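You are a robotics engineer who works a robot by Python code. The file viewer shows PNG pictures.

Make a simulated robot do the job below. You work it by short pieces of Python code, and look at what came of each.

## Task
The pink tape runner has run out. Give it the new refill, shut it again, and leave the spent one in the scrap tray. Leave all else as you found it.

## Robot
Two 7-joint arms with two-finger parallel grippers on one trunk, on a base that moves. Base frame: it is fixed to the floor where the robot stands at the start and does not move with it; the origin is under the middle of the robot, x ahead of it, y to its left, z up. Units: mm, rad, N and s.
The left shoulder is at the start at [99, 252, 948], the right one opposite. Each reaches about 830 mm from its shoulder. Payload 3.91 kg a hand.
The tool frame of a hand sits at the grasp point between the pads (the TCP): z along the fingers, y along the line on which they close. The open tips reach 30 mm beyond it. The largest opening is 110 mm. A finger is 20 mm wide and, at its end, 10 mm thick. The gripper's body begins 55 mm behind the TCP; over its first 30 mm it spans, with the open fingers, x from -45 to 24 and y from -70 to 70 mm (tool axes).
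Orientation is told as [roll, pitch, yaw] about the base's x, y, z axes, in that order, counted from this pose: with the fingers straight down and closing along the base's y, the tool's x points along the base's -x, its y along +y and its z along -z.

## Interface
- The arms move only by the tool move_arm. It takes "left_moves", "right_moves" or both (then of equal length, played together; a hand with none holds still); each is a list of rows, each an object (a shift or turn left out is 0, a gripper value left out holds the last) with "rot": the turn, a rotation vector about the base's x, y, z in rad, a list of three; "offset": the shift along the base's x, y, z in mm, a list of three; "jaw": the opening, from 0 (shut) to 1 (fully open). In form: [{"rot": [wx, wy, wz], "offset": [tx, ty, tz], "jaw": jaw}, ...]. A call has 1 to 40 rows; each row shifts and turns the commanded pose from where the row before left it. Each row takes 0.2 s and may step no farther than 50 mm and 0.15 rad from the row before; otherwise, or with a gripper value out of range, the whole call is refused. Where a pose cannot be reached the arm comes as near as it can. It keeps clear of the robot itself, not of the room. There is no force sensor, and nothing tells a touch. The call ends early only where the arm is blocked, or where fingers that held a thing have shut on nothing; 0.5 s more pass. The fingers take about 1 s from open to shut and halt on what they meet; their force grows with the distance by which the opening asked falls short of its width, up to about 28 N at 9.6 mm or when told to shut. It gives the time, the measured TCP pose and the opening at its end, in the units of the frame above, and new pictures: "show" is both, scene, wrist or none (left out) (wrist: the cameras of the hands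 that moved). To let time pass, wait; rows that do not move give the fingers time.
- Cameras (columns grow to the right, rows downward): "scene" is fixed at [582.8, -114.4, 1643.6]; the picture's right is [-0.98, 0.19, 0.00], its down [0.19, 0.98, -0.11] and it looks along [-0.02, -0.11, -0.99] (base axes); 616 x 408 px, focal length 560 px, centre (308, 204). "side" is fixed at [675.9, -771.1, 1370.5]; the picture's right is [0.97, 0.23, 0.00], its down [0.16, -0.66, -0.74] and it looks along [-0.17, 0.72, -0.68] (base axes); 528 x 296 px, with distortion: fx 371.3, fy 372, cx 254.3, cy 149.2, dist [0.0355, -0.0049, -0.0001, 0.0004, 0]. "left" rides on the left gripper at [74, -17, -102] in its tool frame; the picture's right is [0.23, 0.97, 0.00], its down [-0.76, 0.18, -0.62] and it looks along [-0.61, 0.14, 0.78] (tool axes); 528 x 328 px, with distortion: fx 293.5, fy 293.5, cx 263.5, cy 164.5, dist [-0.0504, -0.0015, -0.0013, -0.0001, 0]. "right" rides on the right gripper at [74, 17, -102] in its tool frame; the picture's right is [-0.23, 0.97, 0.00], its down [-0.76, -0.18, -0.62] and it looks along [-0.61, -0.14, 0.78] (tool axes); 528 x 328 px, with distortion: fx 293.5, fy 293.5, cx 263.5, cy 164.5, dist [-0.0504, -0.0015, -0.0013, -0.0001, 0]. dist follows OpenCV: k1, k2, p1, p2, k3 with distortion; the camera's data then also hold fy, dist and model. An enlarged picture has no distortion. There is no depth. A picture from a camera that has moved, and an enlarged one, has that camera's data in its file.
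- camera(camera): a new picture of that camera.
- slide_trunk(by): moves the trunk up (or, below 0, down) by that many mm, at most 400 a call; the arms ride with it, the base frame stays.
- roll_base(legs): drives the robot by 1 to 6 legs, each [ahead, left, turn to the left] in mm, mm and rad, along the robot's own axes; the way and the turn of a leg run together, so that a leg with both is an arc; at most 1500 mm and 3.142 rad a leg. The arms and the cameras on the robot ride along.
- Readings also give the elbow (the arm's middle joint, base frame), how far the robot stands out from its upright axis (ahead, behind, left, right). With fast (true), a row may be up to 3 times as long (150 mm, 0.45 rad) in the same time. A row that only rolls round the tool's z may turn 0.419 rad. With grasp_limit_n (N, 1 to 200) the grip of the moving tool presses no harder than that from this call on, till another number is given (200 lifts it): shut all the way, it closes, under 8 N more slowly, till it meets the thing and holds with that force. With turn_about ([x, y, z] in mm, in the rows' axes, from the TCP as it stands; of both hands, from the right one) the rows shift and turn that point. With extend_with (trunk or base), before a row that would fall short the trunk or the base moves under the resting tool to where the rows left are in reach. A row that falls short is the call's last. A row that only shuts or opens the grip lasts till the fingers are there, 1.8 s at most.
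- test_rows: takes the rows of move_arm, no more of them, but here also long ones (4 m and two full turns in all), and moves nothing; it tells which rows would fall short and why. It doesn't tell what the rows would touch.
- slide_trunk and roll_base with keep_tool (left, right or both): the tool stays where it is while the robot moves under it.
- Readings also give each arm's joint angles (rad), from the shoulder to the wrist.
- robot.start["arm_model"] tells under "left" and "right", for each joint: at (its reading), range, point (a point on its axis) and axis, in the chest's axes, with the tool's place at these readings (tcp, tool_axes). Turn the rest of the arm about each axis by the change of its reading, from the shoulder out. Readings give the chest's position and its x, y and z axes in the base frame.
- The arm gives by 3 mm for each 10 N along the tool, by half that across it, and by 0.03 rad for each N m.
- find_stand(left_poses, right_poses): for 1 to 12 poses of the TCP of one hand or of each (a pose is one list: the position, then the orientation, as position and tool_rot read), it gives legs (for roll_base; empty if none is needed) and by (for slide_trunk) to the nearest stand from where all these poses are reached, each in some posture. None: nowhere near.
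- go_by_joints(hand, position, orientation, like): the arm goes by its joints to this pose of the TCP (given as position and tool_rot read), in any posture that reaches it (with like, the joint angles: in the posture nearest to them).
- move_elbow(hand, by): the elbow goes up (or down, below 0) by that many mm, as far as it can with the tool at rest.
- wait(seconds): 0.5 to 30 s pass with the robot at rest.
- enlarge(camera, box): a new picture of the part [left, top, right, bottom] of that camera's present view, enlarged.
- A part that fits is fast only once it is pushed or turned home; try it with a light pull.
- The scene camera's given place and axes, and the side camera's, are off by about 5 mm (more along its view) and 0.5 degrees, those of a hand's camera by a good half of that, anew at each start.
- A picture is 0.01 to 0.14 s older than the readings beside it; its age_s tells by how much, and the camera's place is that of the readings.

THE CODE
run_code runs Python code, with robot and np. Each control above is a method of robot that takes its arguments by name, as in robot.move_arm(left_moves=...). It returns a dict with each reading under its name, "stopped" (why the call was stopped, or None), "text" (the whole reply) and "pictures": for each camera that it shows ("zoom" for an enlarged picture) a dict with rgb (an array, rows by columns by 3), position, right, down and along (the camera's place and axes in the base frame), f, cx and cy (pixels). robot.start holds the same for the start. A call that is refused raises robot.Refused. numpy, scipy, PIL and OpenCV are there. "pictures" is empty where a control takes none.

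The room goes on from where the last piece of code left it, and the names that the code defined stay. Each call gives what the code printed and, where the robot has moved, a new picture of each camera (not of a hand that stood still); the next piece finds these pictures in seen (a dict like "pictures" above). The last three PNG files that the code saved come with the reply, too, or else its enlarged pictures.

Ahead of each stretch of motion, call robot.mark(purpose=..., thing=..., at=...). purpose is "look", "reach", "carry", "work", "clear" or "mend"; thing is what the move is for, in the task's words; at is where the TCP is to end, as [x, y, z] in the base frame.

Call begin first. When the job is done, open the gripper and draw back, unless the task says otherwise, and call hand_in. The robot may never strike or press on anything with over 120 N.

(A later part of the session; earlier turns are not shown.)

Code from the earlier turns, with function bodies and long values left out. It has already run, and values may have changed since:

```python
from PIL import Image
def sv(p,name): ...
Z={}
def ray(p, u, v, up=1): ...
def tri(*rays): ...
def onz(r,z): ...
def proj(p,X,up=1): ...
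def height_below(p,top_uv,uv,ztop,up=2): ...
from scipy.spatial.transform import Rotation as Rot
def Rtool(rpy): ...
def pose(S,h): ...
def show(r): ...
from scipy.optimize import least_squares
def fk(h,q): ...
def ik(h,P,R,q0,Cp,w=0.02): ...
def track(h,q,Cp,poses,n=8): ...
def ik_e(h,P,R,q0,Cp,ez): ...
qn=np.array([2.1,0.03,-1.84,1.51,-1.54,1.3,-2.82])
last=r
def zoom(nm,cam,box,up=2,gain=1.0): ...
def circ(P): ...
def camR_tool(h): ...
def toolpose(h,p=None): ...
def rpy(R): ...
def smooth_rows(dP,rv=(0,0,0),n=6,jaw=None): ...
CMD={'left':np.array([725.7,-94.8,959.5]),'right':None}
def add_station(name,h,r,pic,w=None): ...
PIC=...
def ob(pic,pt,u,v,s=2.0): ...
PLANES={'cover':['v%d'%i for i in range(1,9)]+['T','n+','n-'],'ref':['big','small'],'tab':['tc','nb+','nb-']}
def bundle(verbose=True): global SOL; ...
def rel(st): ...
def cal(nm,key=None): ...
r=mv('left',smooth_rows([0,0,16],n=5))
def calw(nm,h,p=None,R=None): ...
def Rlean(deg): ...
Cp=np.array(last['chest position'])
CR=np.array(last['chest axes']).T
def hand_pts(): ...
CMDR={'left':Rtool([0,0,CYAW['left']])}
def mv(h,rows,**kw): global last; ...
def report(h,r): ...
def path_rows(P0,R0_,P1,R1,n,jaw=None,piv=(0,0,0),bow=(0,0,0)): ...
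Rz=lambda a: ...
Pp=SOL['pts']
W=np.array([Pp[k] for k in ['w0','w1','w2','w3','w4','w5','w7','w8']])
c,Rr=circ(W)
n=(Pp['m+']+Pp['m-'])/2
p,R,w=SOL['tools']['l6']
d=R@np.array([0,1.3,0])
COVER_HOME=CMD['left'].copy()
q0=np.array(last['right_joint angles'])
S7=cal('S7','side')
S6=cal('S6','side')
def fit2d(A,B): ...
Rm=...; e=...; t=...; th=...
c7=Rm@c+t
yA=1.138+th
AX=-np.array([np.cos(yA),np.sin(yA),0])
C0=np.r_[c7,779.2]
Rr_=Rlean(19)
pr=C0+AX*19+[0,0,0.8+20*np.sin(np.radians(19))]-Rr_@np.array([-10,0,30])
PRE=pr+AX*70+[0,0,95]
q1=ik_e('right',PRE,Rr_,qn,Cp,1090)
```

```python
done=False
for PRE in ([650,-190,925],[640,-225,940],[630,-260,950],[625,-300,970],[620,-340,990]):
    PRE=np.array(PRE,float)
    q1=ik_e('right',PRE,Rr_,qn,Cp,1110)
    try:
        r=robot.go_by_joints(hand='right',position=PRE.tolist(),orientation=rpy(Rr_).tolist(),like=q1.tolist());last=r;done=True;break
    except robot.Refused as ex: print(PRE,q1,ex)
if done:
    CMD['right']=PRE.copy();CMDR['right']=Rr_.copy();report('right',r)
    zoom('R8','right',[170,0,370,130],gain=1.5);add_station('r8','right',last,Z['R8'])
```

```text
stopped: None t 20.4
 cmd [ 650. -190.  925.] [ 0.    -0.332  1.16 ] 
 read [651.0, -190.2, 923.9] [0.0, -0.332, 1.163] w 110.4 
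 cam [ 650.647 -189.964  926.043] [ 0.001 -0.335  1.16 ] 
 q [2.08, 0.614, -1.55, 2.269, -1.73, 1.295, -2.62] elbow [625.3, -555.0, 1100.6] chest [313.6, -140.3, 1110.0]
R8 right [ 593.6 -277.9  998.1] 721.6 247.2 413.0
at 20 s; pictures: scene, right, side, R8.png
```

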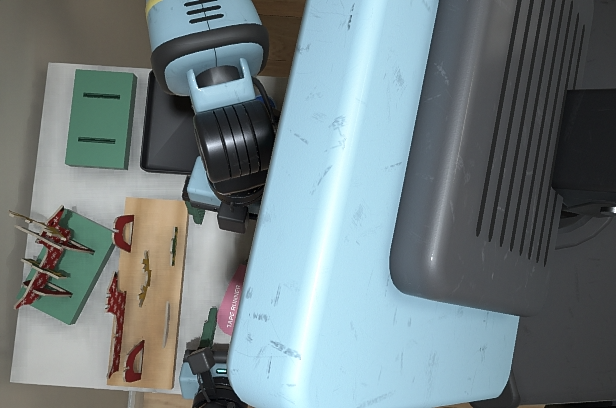

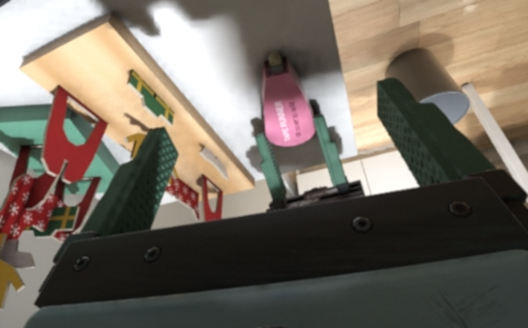

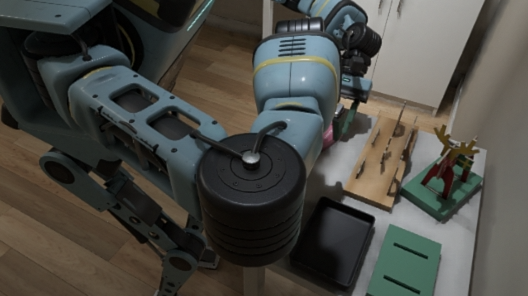

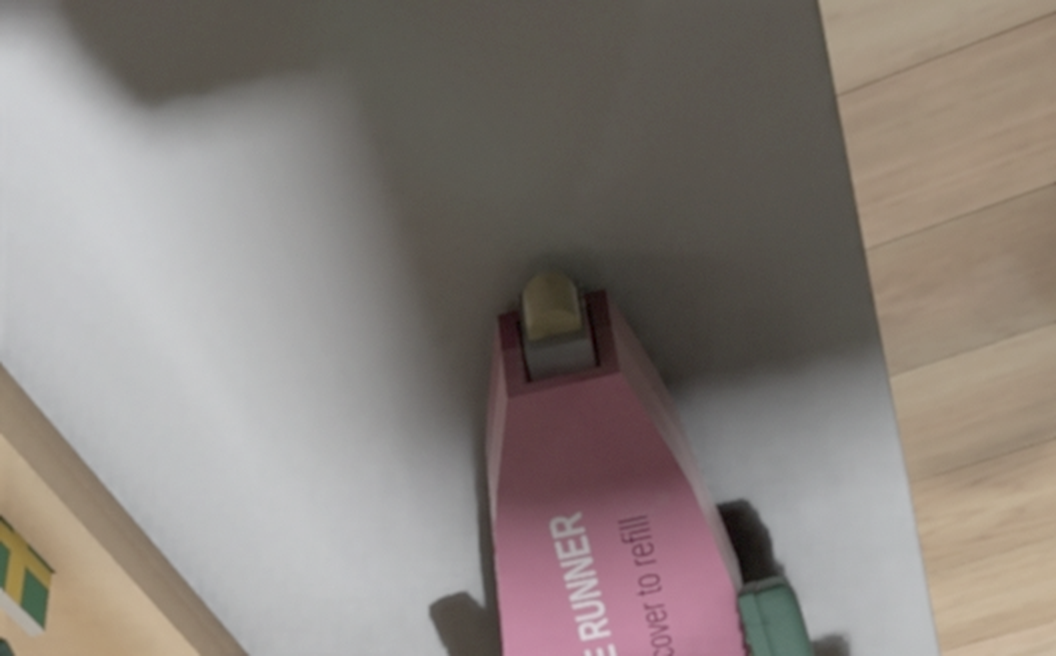

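```python
zoom('R8b','right',[235,45,345,155],gain=1.5);zoom('R8c','right',[250,45,305,85],gain=1.8);zoom('L8','left',[170,0,370,190],gain=1.5)
report('left',last)
rows=path_rows(CMD['right'],CMDR['right'],pr,Rr_,8,jaw=0.58)
print(robot.test_rows(right_moves=rows)['text'])
```

```text
R8b right [ 593.6 -277.9  998.1] 865.9 184.5 356.4
R8c right [ 593.6 -277.9  998.1] 2364.1 150.0 970.3
L8 left [726.2 -30.1 944.5] 497.3 252.5 284.7
stopped: None t 20.4
 cmd [705.742 -46.403 819.682] [-0.     0.785  1.331] 
 read [705.8, -47.9, 819.9] [-0.006, 0.783, 1.324] w 52.3 
 cam [705.209 -45.073 819.943] [-0.005  0.783  1.328] 
 q [1.504, 0.775, -1.255, 1.848, -1.368, 1.066, -0.981] elbow [546.5, 325.2, 966.1] chest [313.6, -140.3, 1110.0]
every row is in reach
at 20 s; pictures: scene, side, R8b.png, R8c.png, L8.png
```

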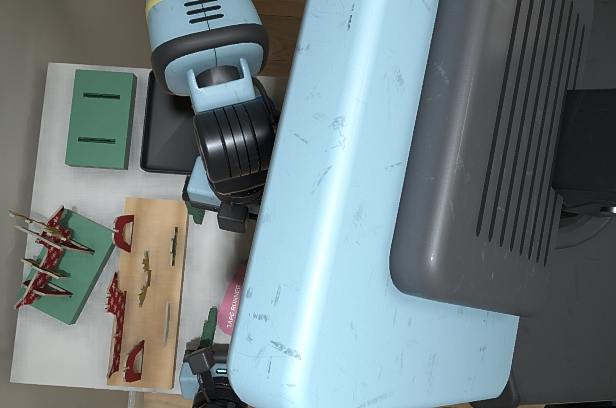

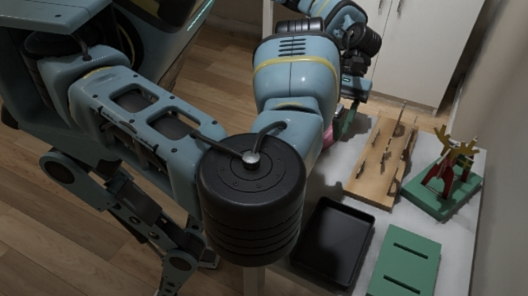

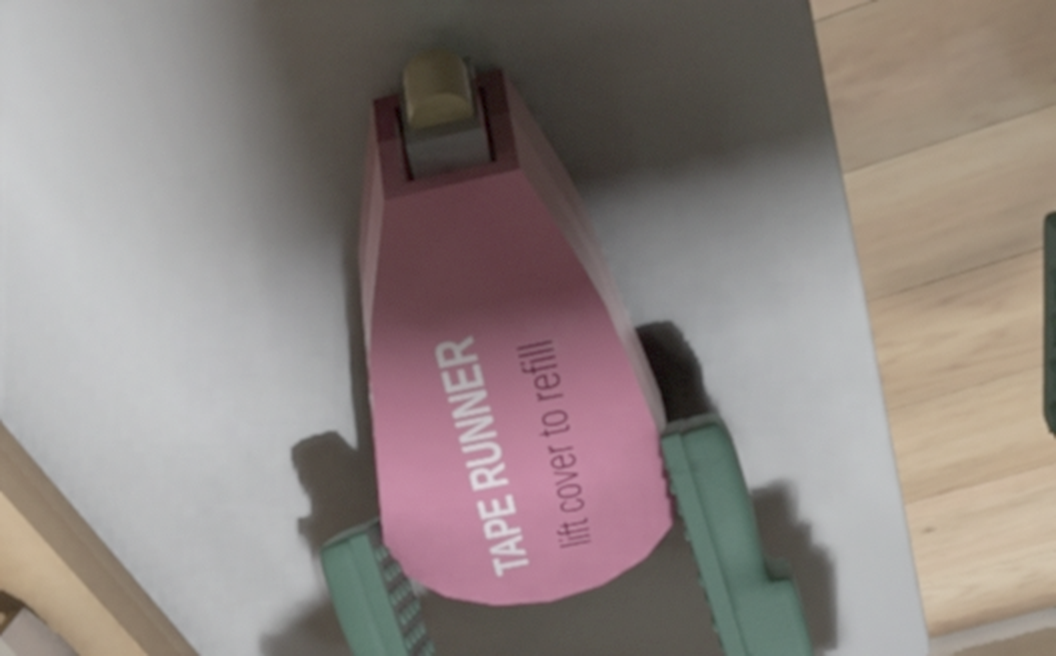

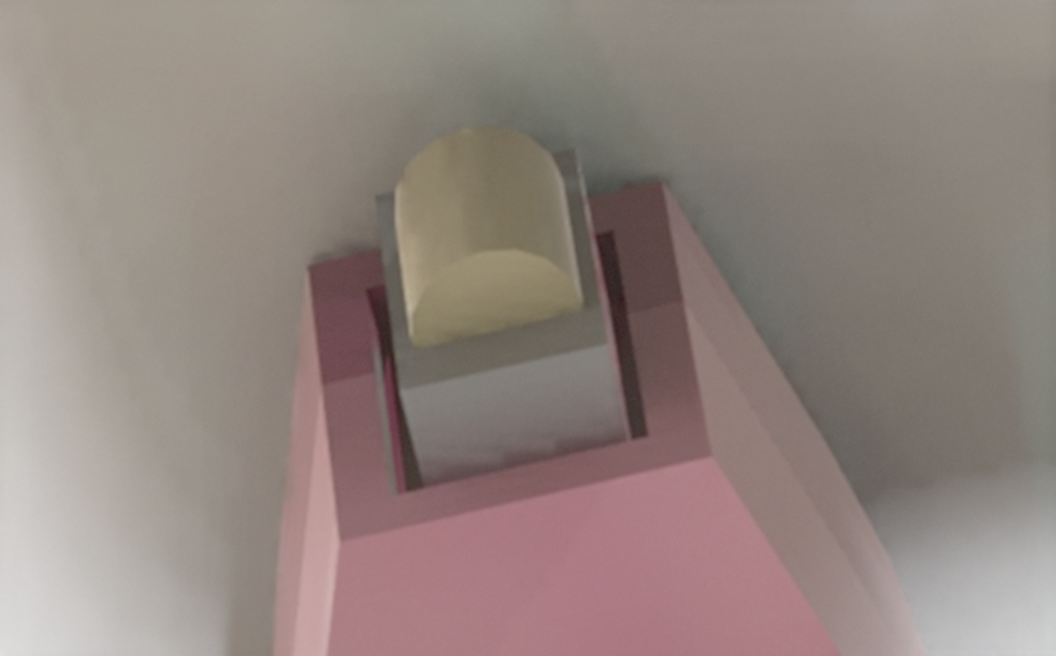

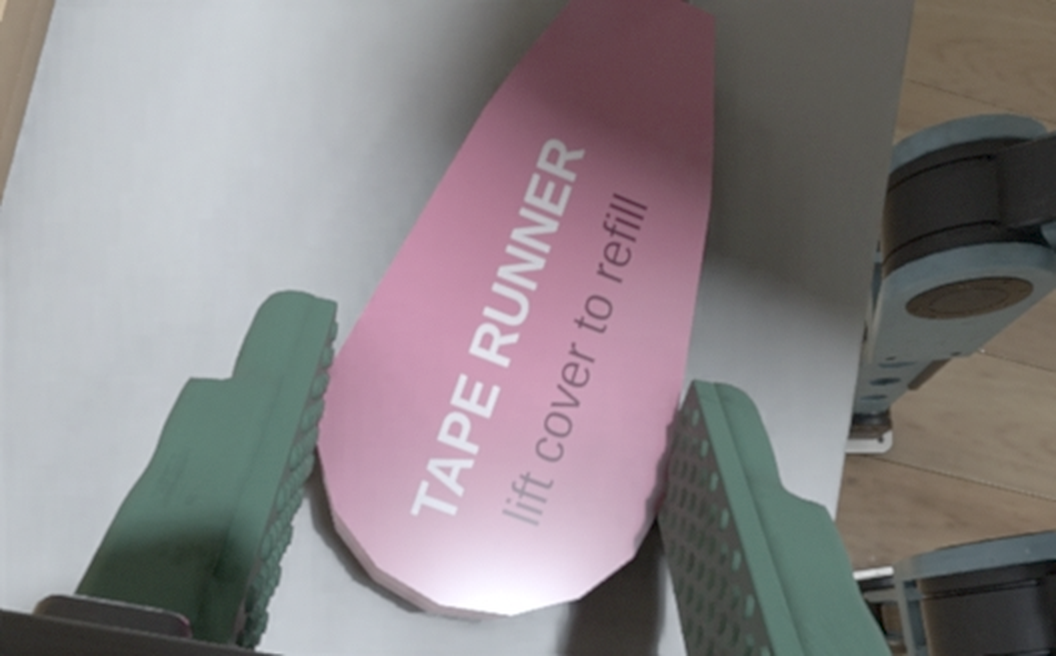

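```python
add_station('l7','left',last,Z['L8'])
PIC.update(L7b='l7',L8='l7',S7='side',R8='r8',R8b='r8',R8c='r8')
for pt,uv in dict(x1=(723,473),x2=(622,550),x3=(497,582),x4=(367,563),x5=(254,494),T3=(314,396)).items(): ob('L7b',pt,*uv)
ob('L8','T3',411,513);ob('L8','o-',716,15);ob('L8',('pad','l7',1,-1),336,303);ob('L8',('pad','l7',1,1),694,381)
ob('R8b','T3',495,576)
for pt,uv in {'o+':(340,542),'o-':(711,456),'ob+':(308,266),'ob-':(665,183)}.items(): ob('R8c',pt,*uv,3)
ob('S7','T3',632,161);ob('S7','o+',398,424);ob('S7','o-',307,381)
PLANES['cover']+=['x1','x2','x3','x4','x5','T3','o+','o-'];PLANES['tab']+=['ob+','ob-']
bundle(False);Pp=SOL['pts']
cv,Rr=circ(np.array([Pp['v%d'%i] for i in range(1,9)]));nv=(Pp['n+']+Pp['n-'])/2;y0=np.arctan2(*(cv-nv[:2])[::-1])
th,Rm,t,e=fit2d([Pp[k] for k in ['v1','v2','v3','v4','v5','T','n+','n-']],[Pp[k] for k in ['x1','x2','x3','x4','x5','T3','o+','o-']])
c7=Rm@cv+t;yA=y0+th;print(c7,yA,e,Pp['o+'],Pp['ob+'],Pp['ob-'],'r8',SOL['tools']['r8'][0],rpy(SOL['tools']['r8'][1]),'l7',SOL['tools']['l7'][0])
AX=-np.array([np.cos(yA),np.sin(yA),0]);TY=np.array([-np.sin(yA),np.cos(yA),0]);C0=np.r_[c7,Pp['ob+'][2]]
Rr_=Rlean(19)
pr=C0+AX*21+[0,0,0.8+20*np.sin(np.radians(19))]-Rr_@np.array([-10,0,30]);print(pr)
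robot.mark(purpose='reach',thing='base of the pink tape runner',at=pr.tolist())
mv('right',path_rows(CMD['right'],CMDR['right'],pr+AX*6+[0,0,8],Rr_,9,jaw=0.56))
zoom('R9','right',[170,0,370,190],gain=1.5);zoom('L9','left',[170,0,370,190],gain=1.5);zoom('S9','side',[302,112,358,160],gain=1.7);add_station('r9','right',last,Z['R9'])
```

```text
[702.583 -59.956] 1.1587802989199822 [0.178 0.054 0.187 0.027 0.159 0.189 0.14  0.233] [ 680.501 -135.238  802.326] [ 680.746 -135.029  779.425] [ 662.327 -126.926  779.425] r8 [ 650.441 -190.012  924.686] [ 0.001 -0.333  1.162] l7 [705.713 -46.11  819.839]
[686.475 -96.812 811.846]
stopped: None t 22.5
 cmd [ 684.072 -102.31   819.846] [ 0.    -0.332  1.159] 
 read [684.2, -101.7, 818.8] [0.003, -0.331, 1.163] w 61.3 
 cam [ 685.107 -100.49   819.079] [ 0.002 -0.33   1.16 ] 
 q [1.902, 0.318, -1.695, 1.932, -1.965, 1.173, -2.618] elbow [649.5, -465.4, 1040.4] chest [313.6, -138.8, 1111.6]
R9 right [ 628.3 -188.2  891.6] 497.3 252.5 284.7
L9 left [726.2 -30.2 944.5] 497.3 252.5 284.7
S9 side [ 675.9 -771.1 1370.5] 2297.8 -203.3 229.5
at 22 s; pictures: scene, right, side, R9.png, L9.png, S9.png
```

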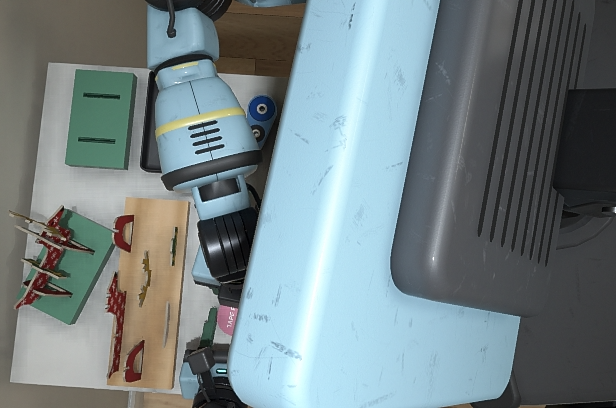

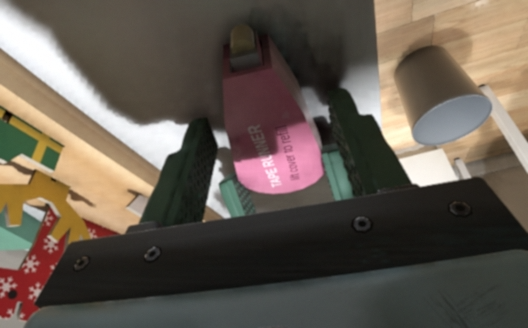

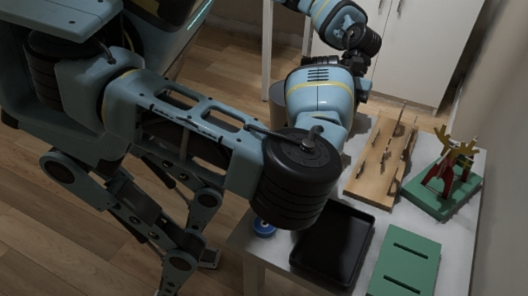

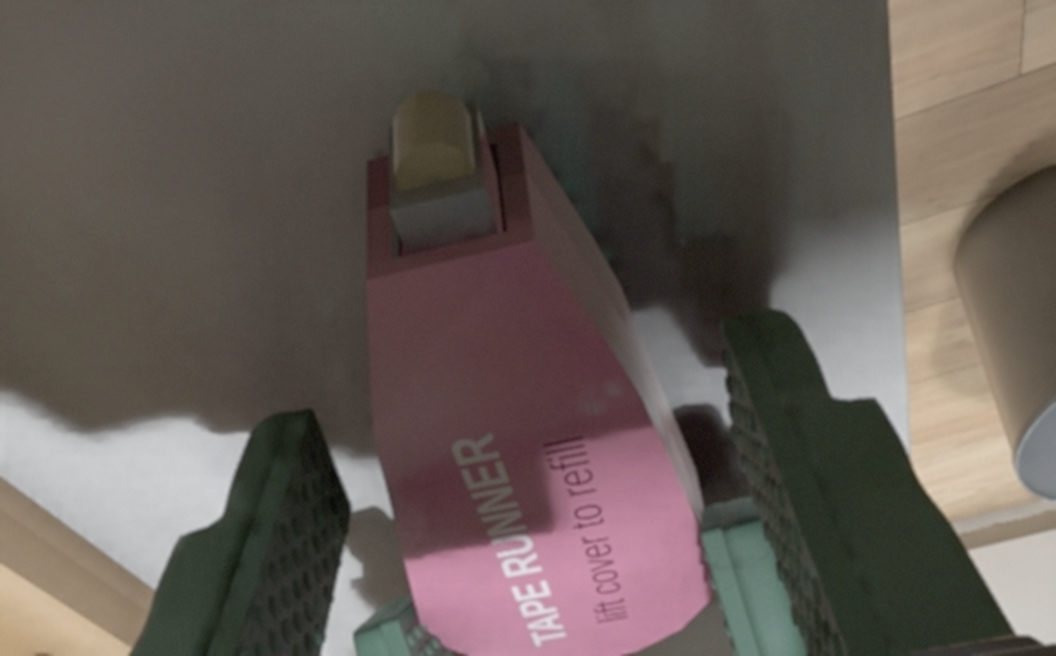

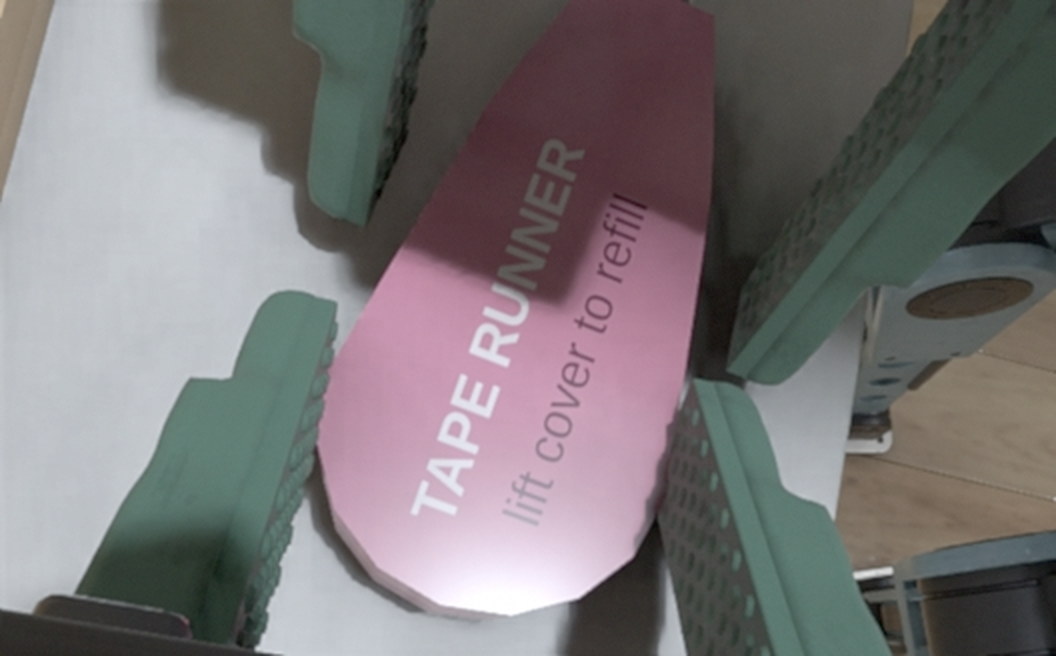

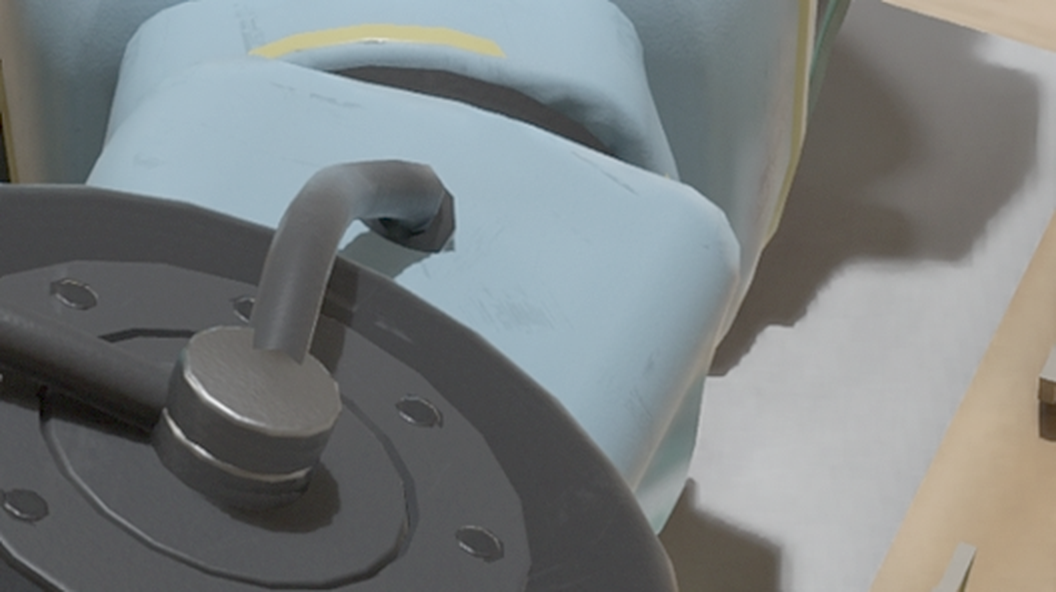

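```python
PIC.update(R9='r9',L9='l7')
for pt,uv in {'o+':(369,278),'o-':(533,239),'ob+':(367,161),'ob-':(520,122),'T3':(532,646)}.items(): ob('R9',pt,*uv,1.5)
ob('R9',('pad','r9',1,-1),311,409);ob('R9',('pad','r9',-1,-1),351,507);ob('R9',('pad','r9',1,1),723,320)
ob('L9',('pad','r9',-1,-1),363,227);ob('L9',('pad','r9',-1,1),727,368)
bundle(False);Pp=SOL['pts']
def runner_pose(keys):
    Pp=SOL['pts'];cv,Rr=circ(np.array([Pp['v%d'%i] for i in range(1,9)]));nv=(Pp['n+']+Pp['n-'])/2;y0=np.arctan2(*(cv-nv[:2])[::-1])
    th,Rm,t,e=fit2d([Pp[k] for k in keys.keys()],[Pp[k] for k in keys.values()]);return Rm@cv+t,y0+th
c7,yA=runner_pose(dict(zip(['v1','v2','v3','v4','v5','T','n+','n-'],['x1','x2','x3','x4','x5','T3','o+','o-'])))
AX=-np.array([np.cos(yA),np.sin(yA),0]);TY=np.array([-np.sin(yA),np.cos(yA),0]);C0=np.r_[c7,Pp['ob+'][2]];print(C0,yA,Pp['o+'],Pp['ob-'])
F=np.c_[AX,TY,[0,0,1]]
p,R,w=SOL['tools']['r9'];print(p,rpy(R),w)
for x in (10,-10): print('right corner',(p+R@np.array([x,0,30])-C0)@F)
pL,RL,wL=SOL['tools']['l7']
for x in (10,-10):
  for y in (-36,-26,26): print('left corner',(pL+RL@np.array([x,y,30])-C0)@F)
```

```text
[702.715 -59.936 779.383] 1.158828518045042 [ 680.559 -135.203  802.278] [ 662.502 -126.976  779.406]
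[ 684.023 -100.984  819.026] [ 0.003 -0.331  1.162] 61.44361239979207
right corner [44.819  0.771  8.022]
right corner [25.902  0.828 14.514]
left corner [  7.759 -37.647  26.418]
left corner [  9.46  -27.793  26.379]
left corner [18.306 23.449 26.174]
left corner [ -6.219 -35.291  12.309]
left corner [ -4.518 -25.437  12.27 ]
left corner [ 4.327 25.805 12.065]
at 22 s; pictures: none, as the robot has not moved
```

```python
d=-5.4*AX-0.8*TY+np.array([0,0,-7.2])
robot.mark(purpose='reach',thing='base of the pink tape runner',at=(CMD['right']+d).tolist())
mv('right',smooth_rows(d,[0,0,-0.002],3,jaw=0.5)+[{'jaw':0.0}],grasp_limit_n=18)
zoom('R10','right',[170,0,370,190],gain=1.5);zoom('L10','left',[170,0,370,190],gain=1.5)
robot.mark(purpose='work',thing='cover of the pink tape runner',at=(CMD['left']+[0,0,14]).tolist())
mv('left',smooth_rows([0,0,14],n=6))
zoom('R11','right',[170,0,370,190],gain=1.5);zoom('L11','left',[170,0,370,190],gain=1.5);report('right',last)
```

```text
stopped: None t 24.1
 cmd [686.968 -97.682 812.646] [ 0.    -0.332  1.157] 
 read [687.0, -96.4, 813.9] [0.002, -0.331, 1.157] w 46.4 
 cam [687.649 -96.88  814.582] [ 0.004 -0.333  1.156] 
 q [1.892, 0.304, -1.698, 1.904, -1.97, 1.164, -2.623] elbow [652.7, -458.2, 1031.1] chest [313.6, -138.8, 1111.6]
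R10 right [ 630.6 -184.6  886.9] 497.3 252.5 284.7
L10 left [726.6 -30.  944.5] 497.3 252.5 284.7
stopped: None t 25.6
 cmd [705.742 -46.403 833.682] [-0.     0.785  1.331] 
 read [706.4, -44.9, 835.0] [-0.01, 0.782, 1.327] w 52.3 
 cam [705.379 -45.112 834.402] [-0.008  0.783  1.329] 
 q [1.522, 0.782, -1.243, 1.868, -1.361, 1.079, -0.955] elbow [551.4, 328.5, 970.2] chest [313.5, -138.7, 1111.6]
R11 right [ 630.8 -184.7  886.6] 497.3 252.5 284.7
L11 left [726.1 -30.1 959. ] 497.3 252.5 284.7
stopped: None t 25.6
 cmd [686.968 -97.682 812.646] [ 0.    -0.332  1.157] 
 read [687.1, -96.3, 813.7] [0.004, -0.331, 1.157] w 45.8 
 cam [687.706 -96.899 814.267] [ 0.006 -0.333  1.156] 
 q [1.892, 0.304, -1.698, 1.902, -1.969, 1.162, -2.625] elbow [652.7, -458.2, 1031.1] chest [313.5, -138.7, 1111.6]
at 26 s; pictures: scene, right, left, side, L10.png, R11.png, L11.png
```

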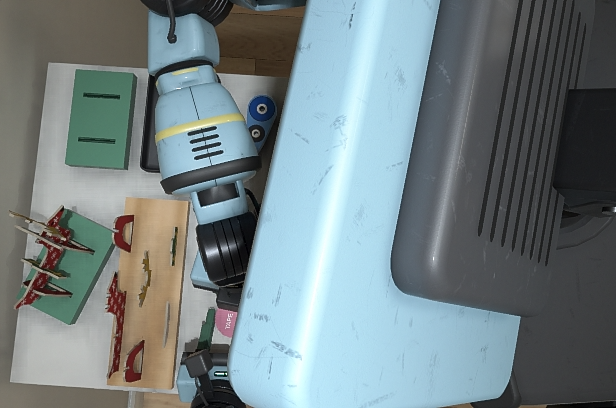

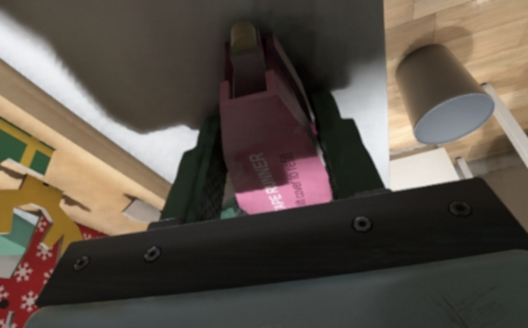

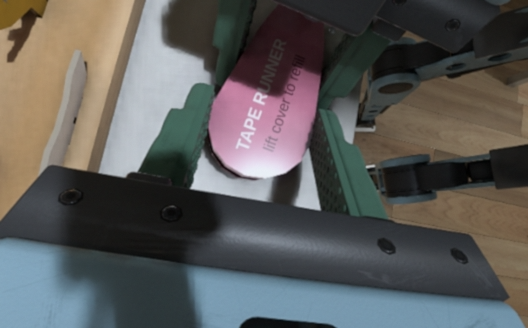

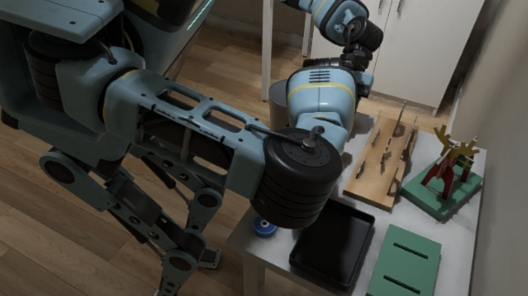

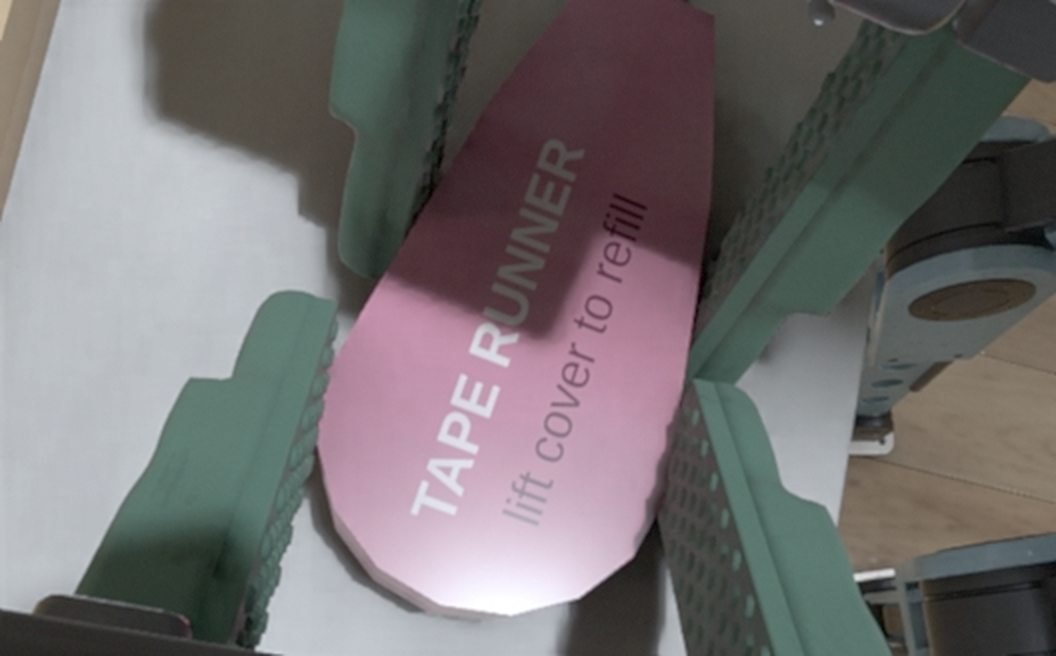

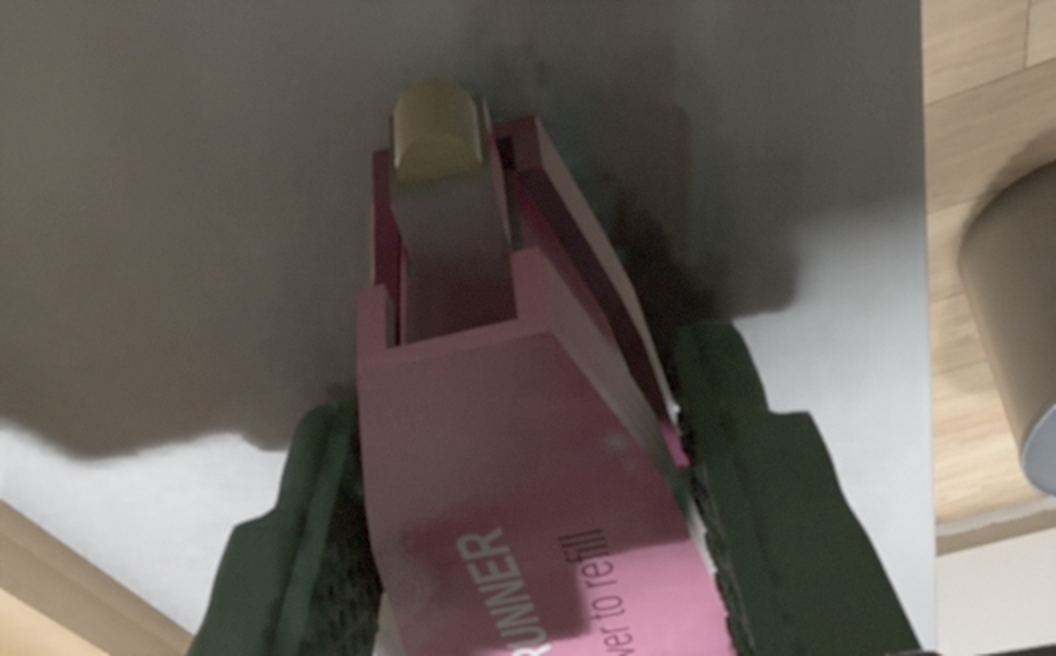

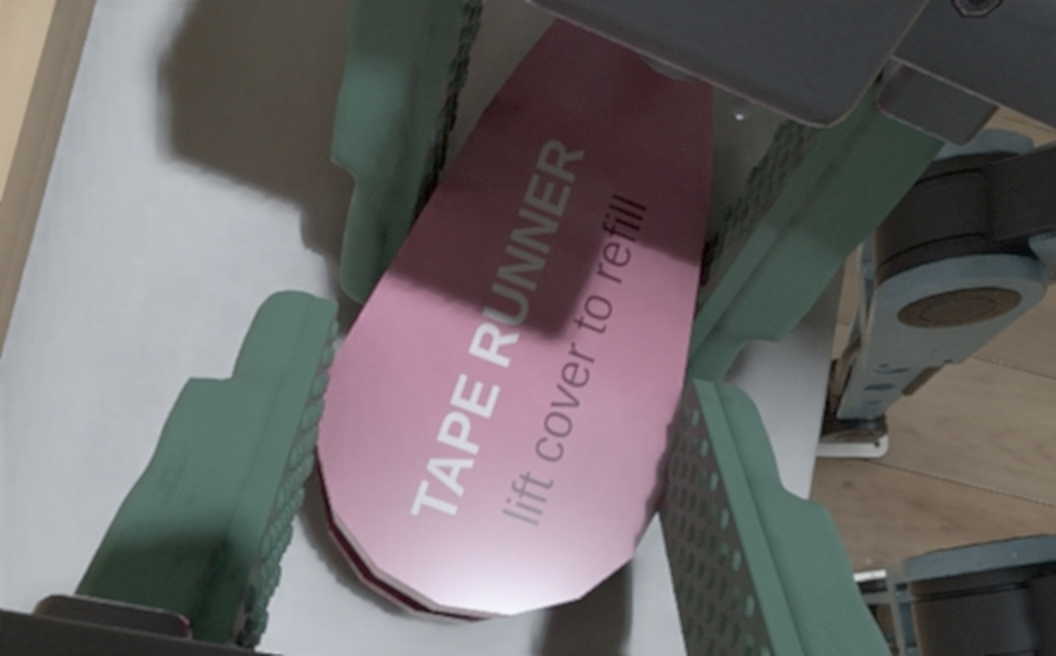

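```python
from scipy.interpolate import PchipInterpolator
def spline_rows(h,way,ns,Rs=None,jaws=None):
    # way: list of absolute TCP points; ns: rows per leg; Rs: orientations (rotvec from present, cumulative)
    k=np.r_[0,np.cumsum(ns)];P=np.vstack([CMD[h]]+list(way))
    V=np.vstack([np.zeros(3)]+([np.zeros(3)]*len(way) if Rs is None else list(Rs)))
    kk=np.r_[-1,k,k[-1]+1];ext=lambda A:np.vstack([A[0],A,A[-1]])
    t=np.arange(k[-1]+1);Pi=PchipInterpolator(kk,ext(P))(t);Vi=PchipInterpolator(kk,ext(V))(t)
    rows=[]
    for i in range(k[-1]):
        row={'offset':(Pi[i+1]-Pi[i]).tolist(),'rot':(Rot.from_rotvec(Vi[i+1])*Rot.from_rotvec(Vi[i]).inv()).as_rotvec().tolist()}
        if jaws is not None:
            j=jaws[int(np.searchsorted(k,i,side='right'))-1]
            if j is not None: row['jaw']=float(j)
        rows.append(row)
    print('max step',max(np.linalg.norm(r['offset']) for r in rows),max(np.linalg.norm(r['rot']) for r in rows))
    return rows
PARK=COVER_HOME+[5,170,55]
rows=spline_rows('left',[COVER_HOME+[0,0,27]-AX*1,COVER_HOME-AX*55+[0,0,45],PARK],[2,3,4])
print(robot.test_rows(left_moves=rows)['text'])
robot.mark(purpose='carry',thing='cover of the pink tape runner',at=PARK.tolist())
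mv('left',rows)
zoom('R12','right',[170,0,370,190],gain=1.6);zoom('R12b','right',[205,85,345,185],gain=1.6);report('right',last)
```

```text
max step 40.35821618730983 0.0
every row is in reach
stopped: None t 27.9
 cmd [710.742 123.597 874.682] [-0.     0.785  1.331] 
 read [708.8, 121.7, 872.1] [0.002, 0.786, 1.334] w 52.3 
 cam [707.4   123.559 873.19 ] [0.004 0.785 1.337] 
 q [1.489, 1.129, -1.093, 1.799, -1.072, 1.306, -1.316] elbow [473.4, 402.8, 1021.5] chest [313.2, -138.2, 1112.6]
R12 right [ 631.1 -185.   886.6] 497.3 252.5 284.7
R12b right [ 631.1 -185.   886.6] 958.4 225.8 261.0
stopped: None t 27.9
 cmd [686.968 -97.682 812.646] [ 0.    -0.332  1.157] 
 read [688.2, -96.9, 812.6] [0.004, -0.331, 1.155] w 45.8 
 cam [688.2   -97.305 814.292] [ 0.005 -0.333  1.155] 
 q [1.89, 0.304, -1.7, 1.901, -1.97, 1.162, -2.625] elbow [652.3, -458.8, 1034.1] chest [313.2, -138.2, 1112.6]
at 28 s; pictures: scene, left, side, R12.png, R12b.png
```

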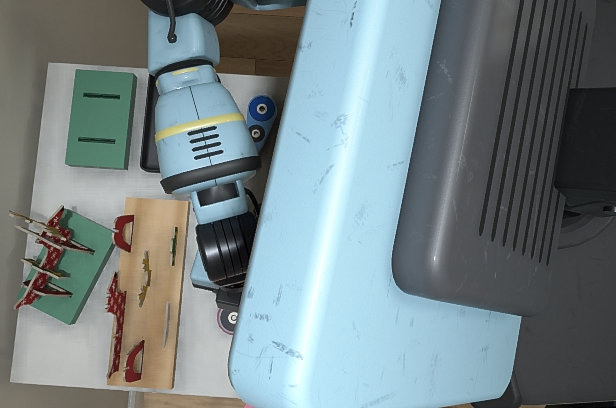

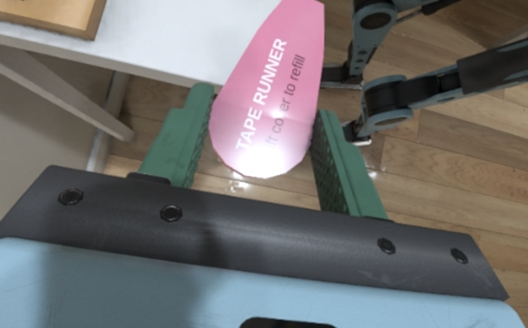

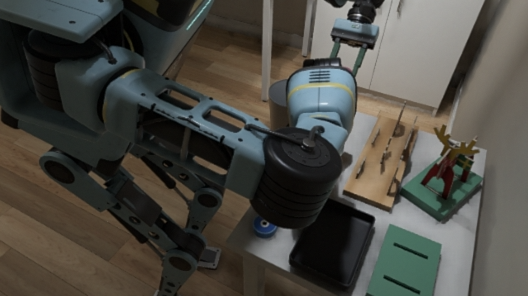

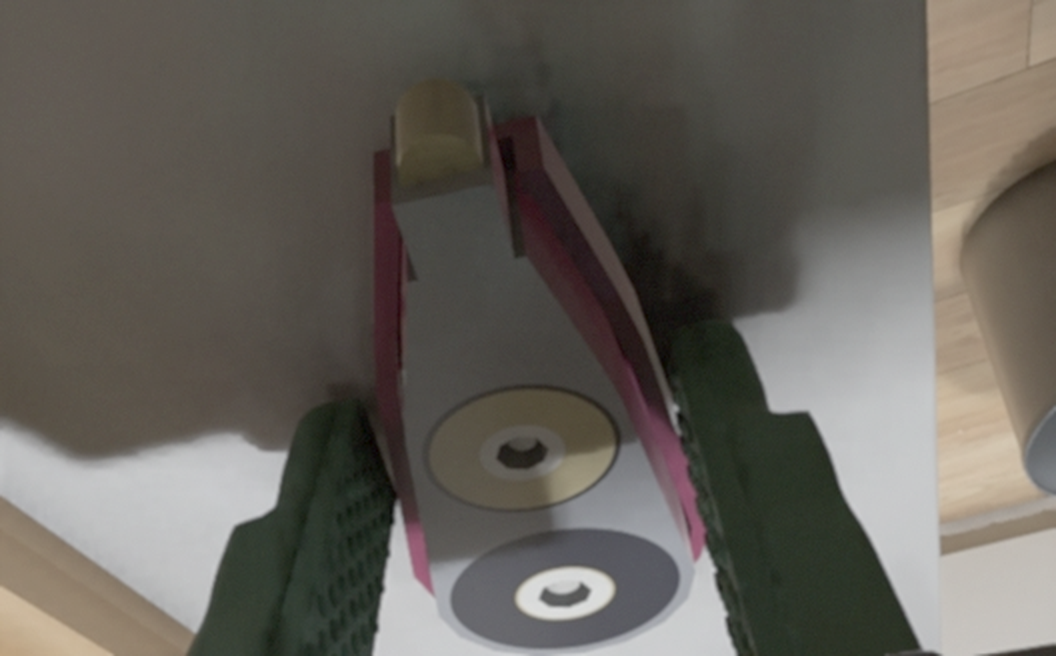

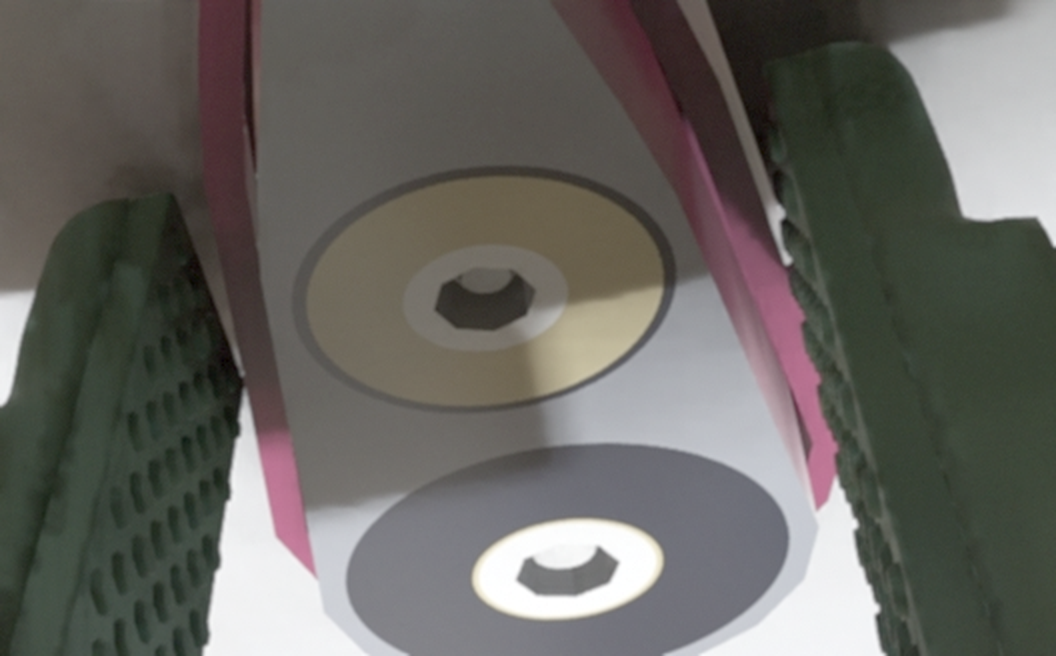

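```python
add_station('r12','right',last,Z['R12']);PIC.update(R12='r12',R12b='r12')
K=cal('k');zr=SOL['pts']['big'][2];print('new refill top',zr)
Bg=onz(ray(K,616,181,2),794.6);Sm=onz(ray(K,551,445,2),794.6);a=(Sm-Bg);HD=np.linalg.norm(a);a/=HD;print('hole distance',HD,Bg,np.degrees(np.arctan2(a[1],a[0])))
Fk=np.c_[a,np.cross([0,0,1],a),[0,0,1]]
for uv in [(774,168),(769,223),(636,525),(545,682),(533,680),(516,749),(440,731),(456,662),(448,660),(440,490),(465,143),(490,90),(536,49),(594,30),(656,33),(712,59),(754,107)]:
    print(uv,(onz(ray(K,*uv,2),794.6)-Bg)@Fk)
A=cal('R8c')
top=[ray(A,*uv,2) for uv in [(403,391),(609,344)]];bot=[ray(A,*uv,2) for uv in [(376,197),(575,150)]]
A9=cal('R9');print('nose top',tri(top[0],ray(A9,391,208,2)),tri(top[1],ray(A9,486,187,2)))
J=cal('j');x=onz(ray(cal('f'),700,72,2),797.5);print(x,tri(ray(J,537,317,2),(x,np.array([0,0,1.]))),tri(ray(J,515,467,2),(x,np.array([0,0,1.]))))
A=calw('R12b','right');A2=calw('R12','right')
for z in (797,798,799):
    b=onz(ray(A,567,571,2),z);s=onz(ray(A,485,299,2),z);print(z,(b-C0)@F,(s-C0)@F,np.linalg.norm(b-s))
print([(onz(ray(A2,*uv,2),779.4)-C0)@F for uv in [(374,152),(538,116)]])
```

```text
new refill top 795.7661558592391
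hole distance 40.03102587461347 [ 603.472 -364.858  794.6  ] 65.46208700183243
(774, 168) [-7.037 21.842  0.   ]
(769, 223) [ 1.066 23.024  0.   ]
(636, 525) [48.688 14.674  0.   ]
(545, 682) [73.942  7.316  0.   ]
(533, 680) [74.046  5.571  0.   ]
(516, 749) [84.356  5.562  0.   ]
(440, 731) [84.268 -5.666 -0.   ]
(456, 662) [73.987 -5.812  0.   ]
(448, 660) [73.962 -6.999  0.   ]
(440, 490) [ 50.058 -14.014   0.   ]
(465, 143) [ -0.555 -22.635   0.   ]
(490, 90) [ -9.036 -20.969   0.   ]
(536, 49) [-16.481 -15.908   0.   ]
(594, 30) [-21.137  -8.371   0.   ]
(656, 33) [-22.732   0.504   0.   ]
(712, 59) [-20.792   9.326   0.   ]
(754, 107) [-15.209  16.92    0.   ]
nose top (array([ 673.733, -138.863,  799.127]), [np.float64(0.04223815007236819), np.float64(0.04223815007233099)]) (array([ 664.035, -133.997,  798.54 ]), [np.float64(0.029646869866731432), np.float64(0.02964686986696499)])
[ 674.309 -140.999  797.5  ] (array([ 674.394, -140.998,  798.899]), [np.float64(0.08452331612595296), np.float64(0.0845233161259559)]) (array([ 674.462, -140.998,  783.095]), [np.float64(0.15271074887050773), np.float64(0.1527107488703962)])
797 [-5.342 -2.503 17.617] [35.728 -1.533 17.617] 41.081631246724925
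798 [-3.687 -2.319 18.617] [36.937 -1.36  18.617] 40.63530416465921
799 [-2.032 -2.136 19.617] [38.146 -1.187 19.617] 40.188977082593524
[array([76.425, -9.904,  0.017]), array([75.647, 10.432,  0.017])]
at 28 s; pictures: none, as the robot has not moved
```

```python
def pnp(h,obs,R=None,free=(),guess=None):
    # obs: (pic,u,v,model xyz). object level; returns object origin minus TCP (base axes) and object yaw (as tool yaw)
    if R is None: R=toolpose(h,Z[obs[0][0]])[1]
    cs={o[0]:calw(o[0],h,np.zeros(3),R) for o in obs}
    def f(x):
        Fm=Rz(x[3])@np.diag([-1,1,1.])
        return np.concatenate([proj(cs[o[0]],x[:3]+Fm@np.array(o[3],float),2)-[o[1],o[2]] for o in obs])
    s=least_squares(f,guess if guess is not None else [0,0,-50,1.16]);print('pnp res',np.round(s.fun,1))
    return s.x[:3],s.x[3]
for H in (18.8,19.3,19.8):
    d,y=pnp('right',[('R12b',567,571,(0,0,H)),('R12b',485,299,(40,0,H)),('R12',374,152,(78,-9.95,0)),('R12',538,116,(78,9.95,0)),('R12',392,204,(84.3,-5.6,H)),('R12',492,182,(84.3,5.6,H))])
    print(H,d,y,'implied TCP',C0-d)
for nm,o in (('R9',[(369,278),(533,239),(367,161),(520,122),(532,646)]),):
    d,y=pnp('right',[(nm,*o[0],(78,-9.95,22.8)),(nm,*o[1],(78,9.95,22.8)),(nm,*o[2],(78,-9.95,0)),(nm,*o[3],(78,9.95,0)),(nm,*o[4],(SOL['pts']['T3']-C0)@F)]);print(C0-d,y)
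Image.open('R10.png').save('R10_.png')
```

```text
pnp res [-0.1  0.3  0.7 -0.1 -2.7  2.7 -5.2  1.2  0.8 -1.   5.1 -2.5]
18.8 [ 16.872  37.642 -33.558] 1.133662787362806 implied TCP [685.842 -97.579 812.94 ]
pnp res [-0.1 -0.   0.6  0.2 -2.3  1.3 -5.7 -0.1  1.1  0.1  5.1 -1.3]
19.3 [ 17.016  37.891 -34.265] 1.1339820764891329 implied TCP [685.699 -97.827 813.647]
pnp res [-0.1 -0.4  0.6  0.5 -2.  -0.1 -6.2 -1.4  1.4  1.2  5.  -0.1]
19.8 [ 17.16   38.141 -34.975] 1.1343026747862501 implied TCP [685.554 -98.078 814.358]
pnp res [-1.6  0.6  1.5  1.8  1.1 -2.1 -1.3  0.1  0.4 -1.2]
[ 683.138 -101.526  819.729] 1.152941406715343
at 28 s; pictures: R10_.png
```

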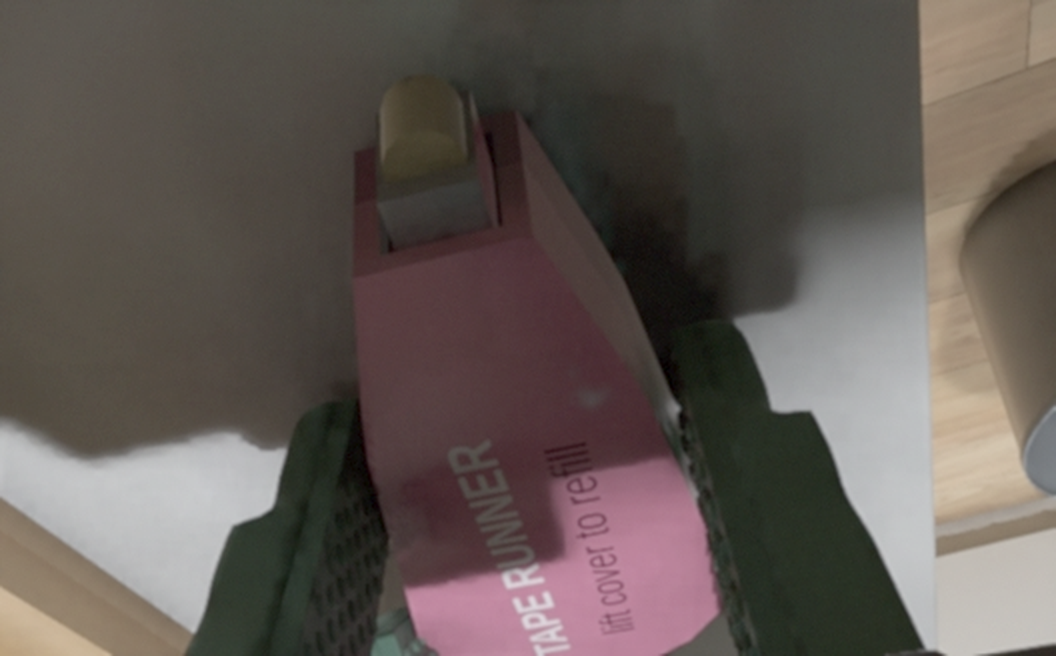

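```python
yB=1.134;CB=np.array([704.3,-59.1,779.4])
Rg=Rtool([0,0,yB-np.radians(10.5)])
Pg=CB+Rg@np.array([2.0,0,0])+[0,0,42.3]-np.array([0.3,0.7,0.0])
rv=Rot.from_matrix(Rg@CMDR['right'].T).as_rotvec()
mid=CMD['right']+(Pg-CMD['right'])*[0.4,0.4,1.1]
rows=[{'jaw':0.55}]+spline_rows('right',[mid,Pg],[3,3],Rs=[rv*0.5,rv])
print(robot.test_rows(right_moves=rows)['text'])
robot.mark(purpose='reach',thing='spent refill',at=Pg.tolist())
mv('right',rows)
zoom('R13','right',[170,0,370,180],gain=1.6);zoom('R13b','right',[200,75,340,165],gain=1.6);zoom('R13c','right',[190,0,330,90],gain=1.6);add_station('r13','right',last,Z['R13'])
```

```text
max step 10.035411382516711 0.07942597777258294
every row is in reach
stopped: None t 30.0
 cmd [702.838 -61.428 821.7  ] [ 0.    -0.     0.951] 
 read [703.0, -61.5, 822.6] [0.002, 0.004, 0.953] w 60.6 
 cam [704.879 -61.512 823.942] [0.002 0.003 0.95 ] 
 q [1.951, 0.019, -1.682, 1.525, -1.7, 1.454, -2.566] elbow [664.1, -362.8, 1054.5] chest [313.2, -138.2, 1112.6]
R13 right [ 648.1 -111.5  926.2] 524.7 251.8 300.4
R13b right [ 648.1 -111.5  926.2] 1063.6 240.0 326.4
R13c right [ 648.1 -111.5  926.2] 1038.6 276.5 592.5
at 30 s; pictures: scene, right, side, R13.png, R13b.png, R13c.png
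```

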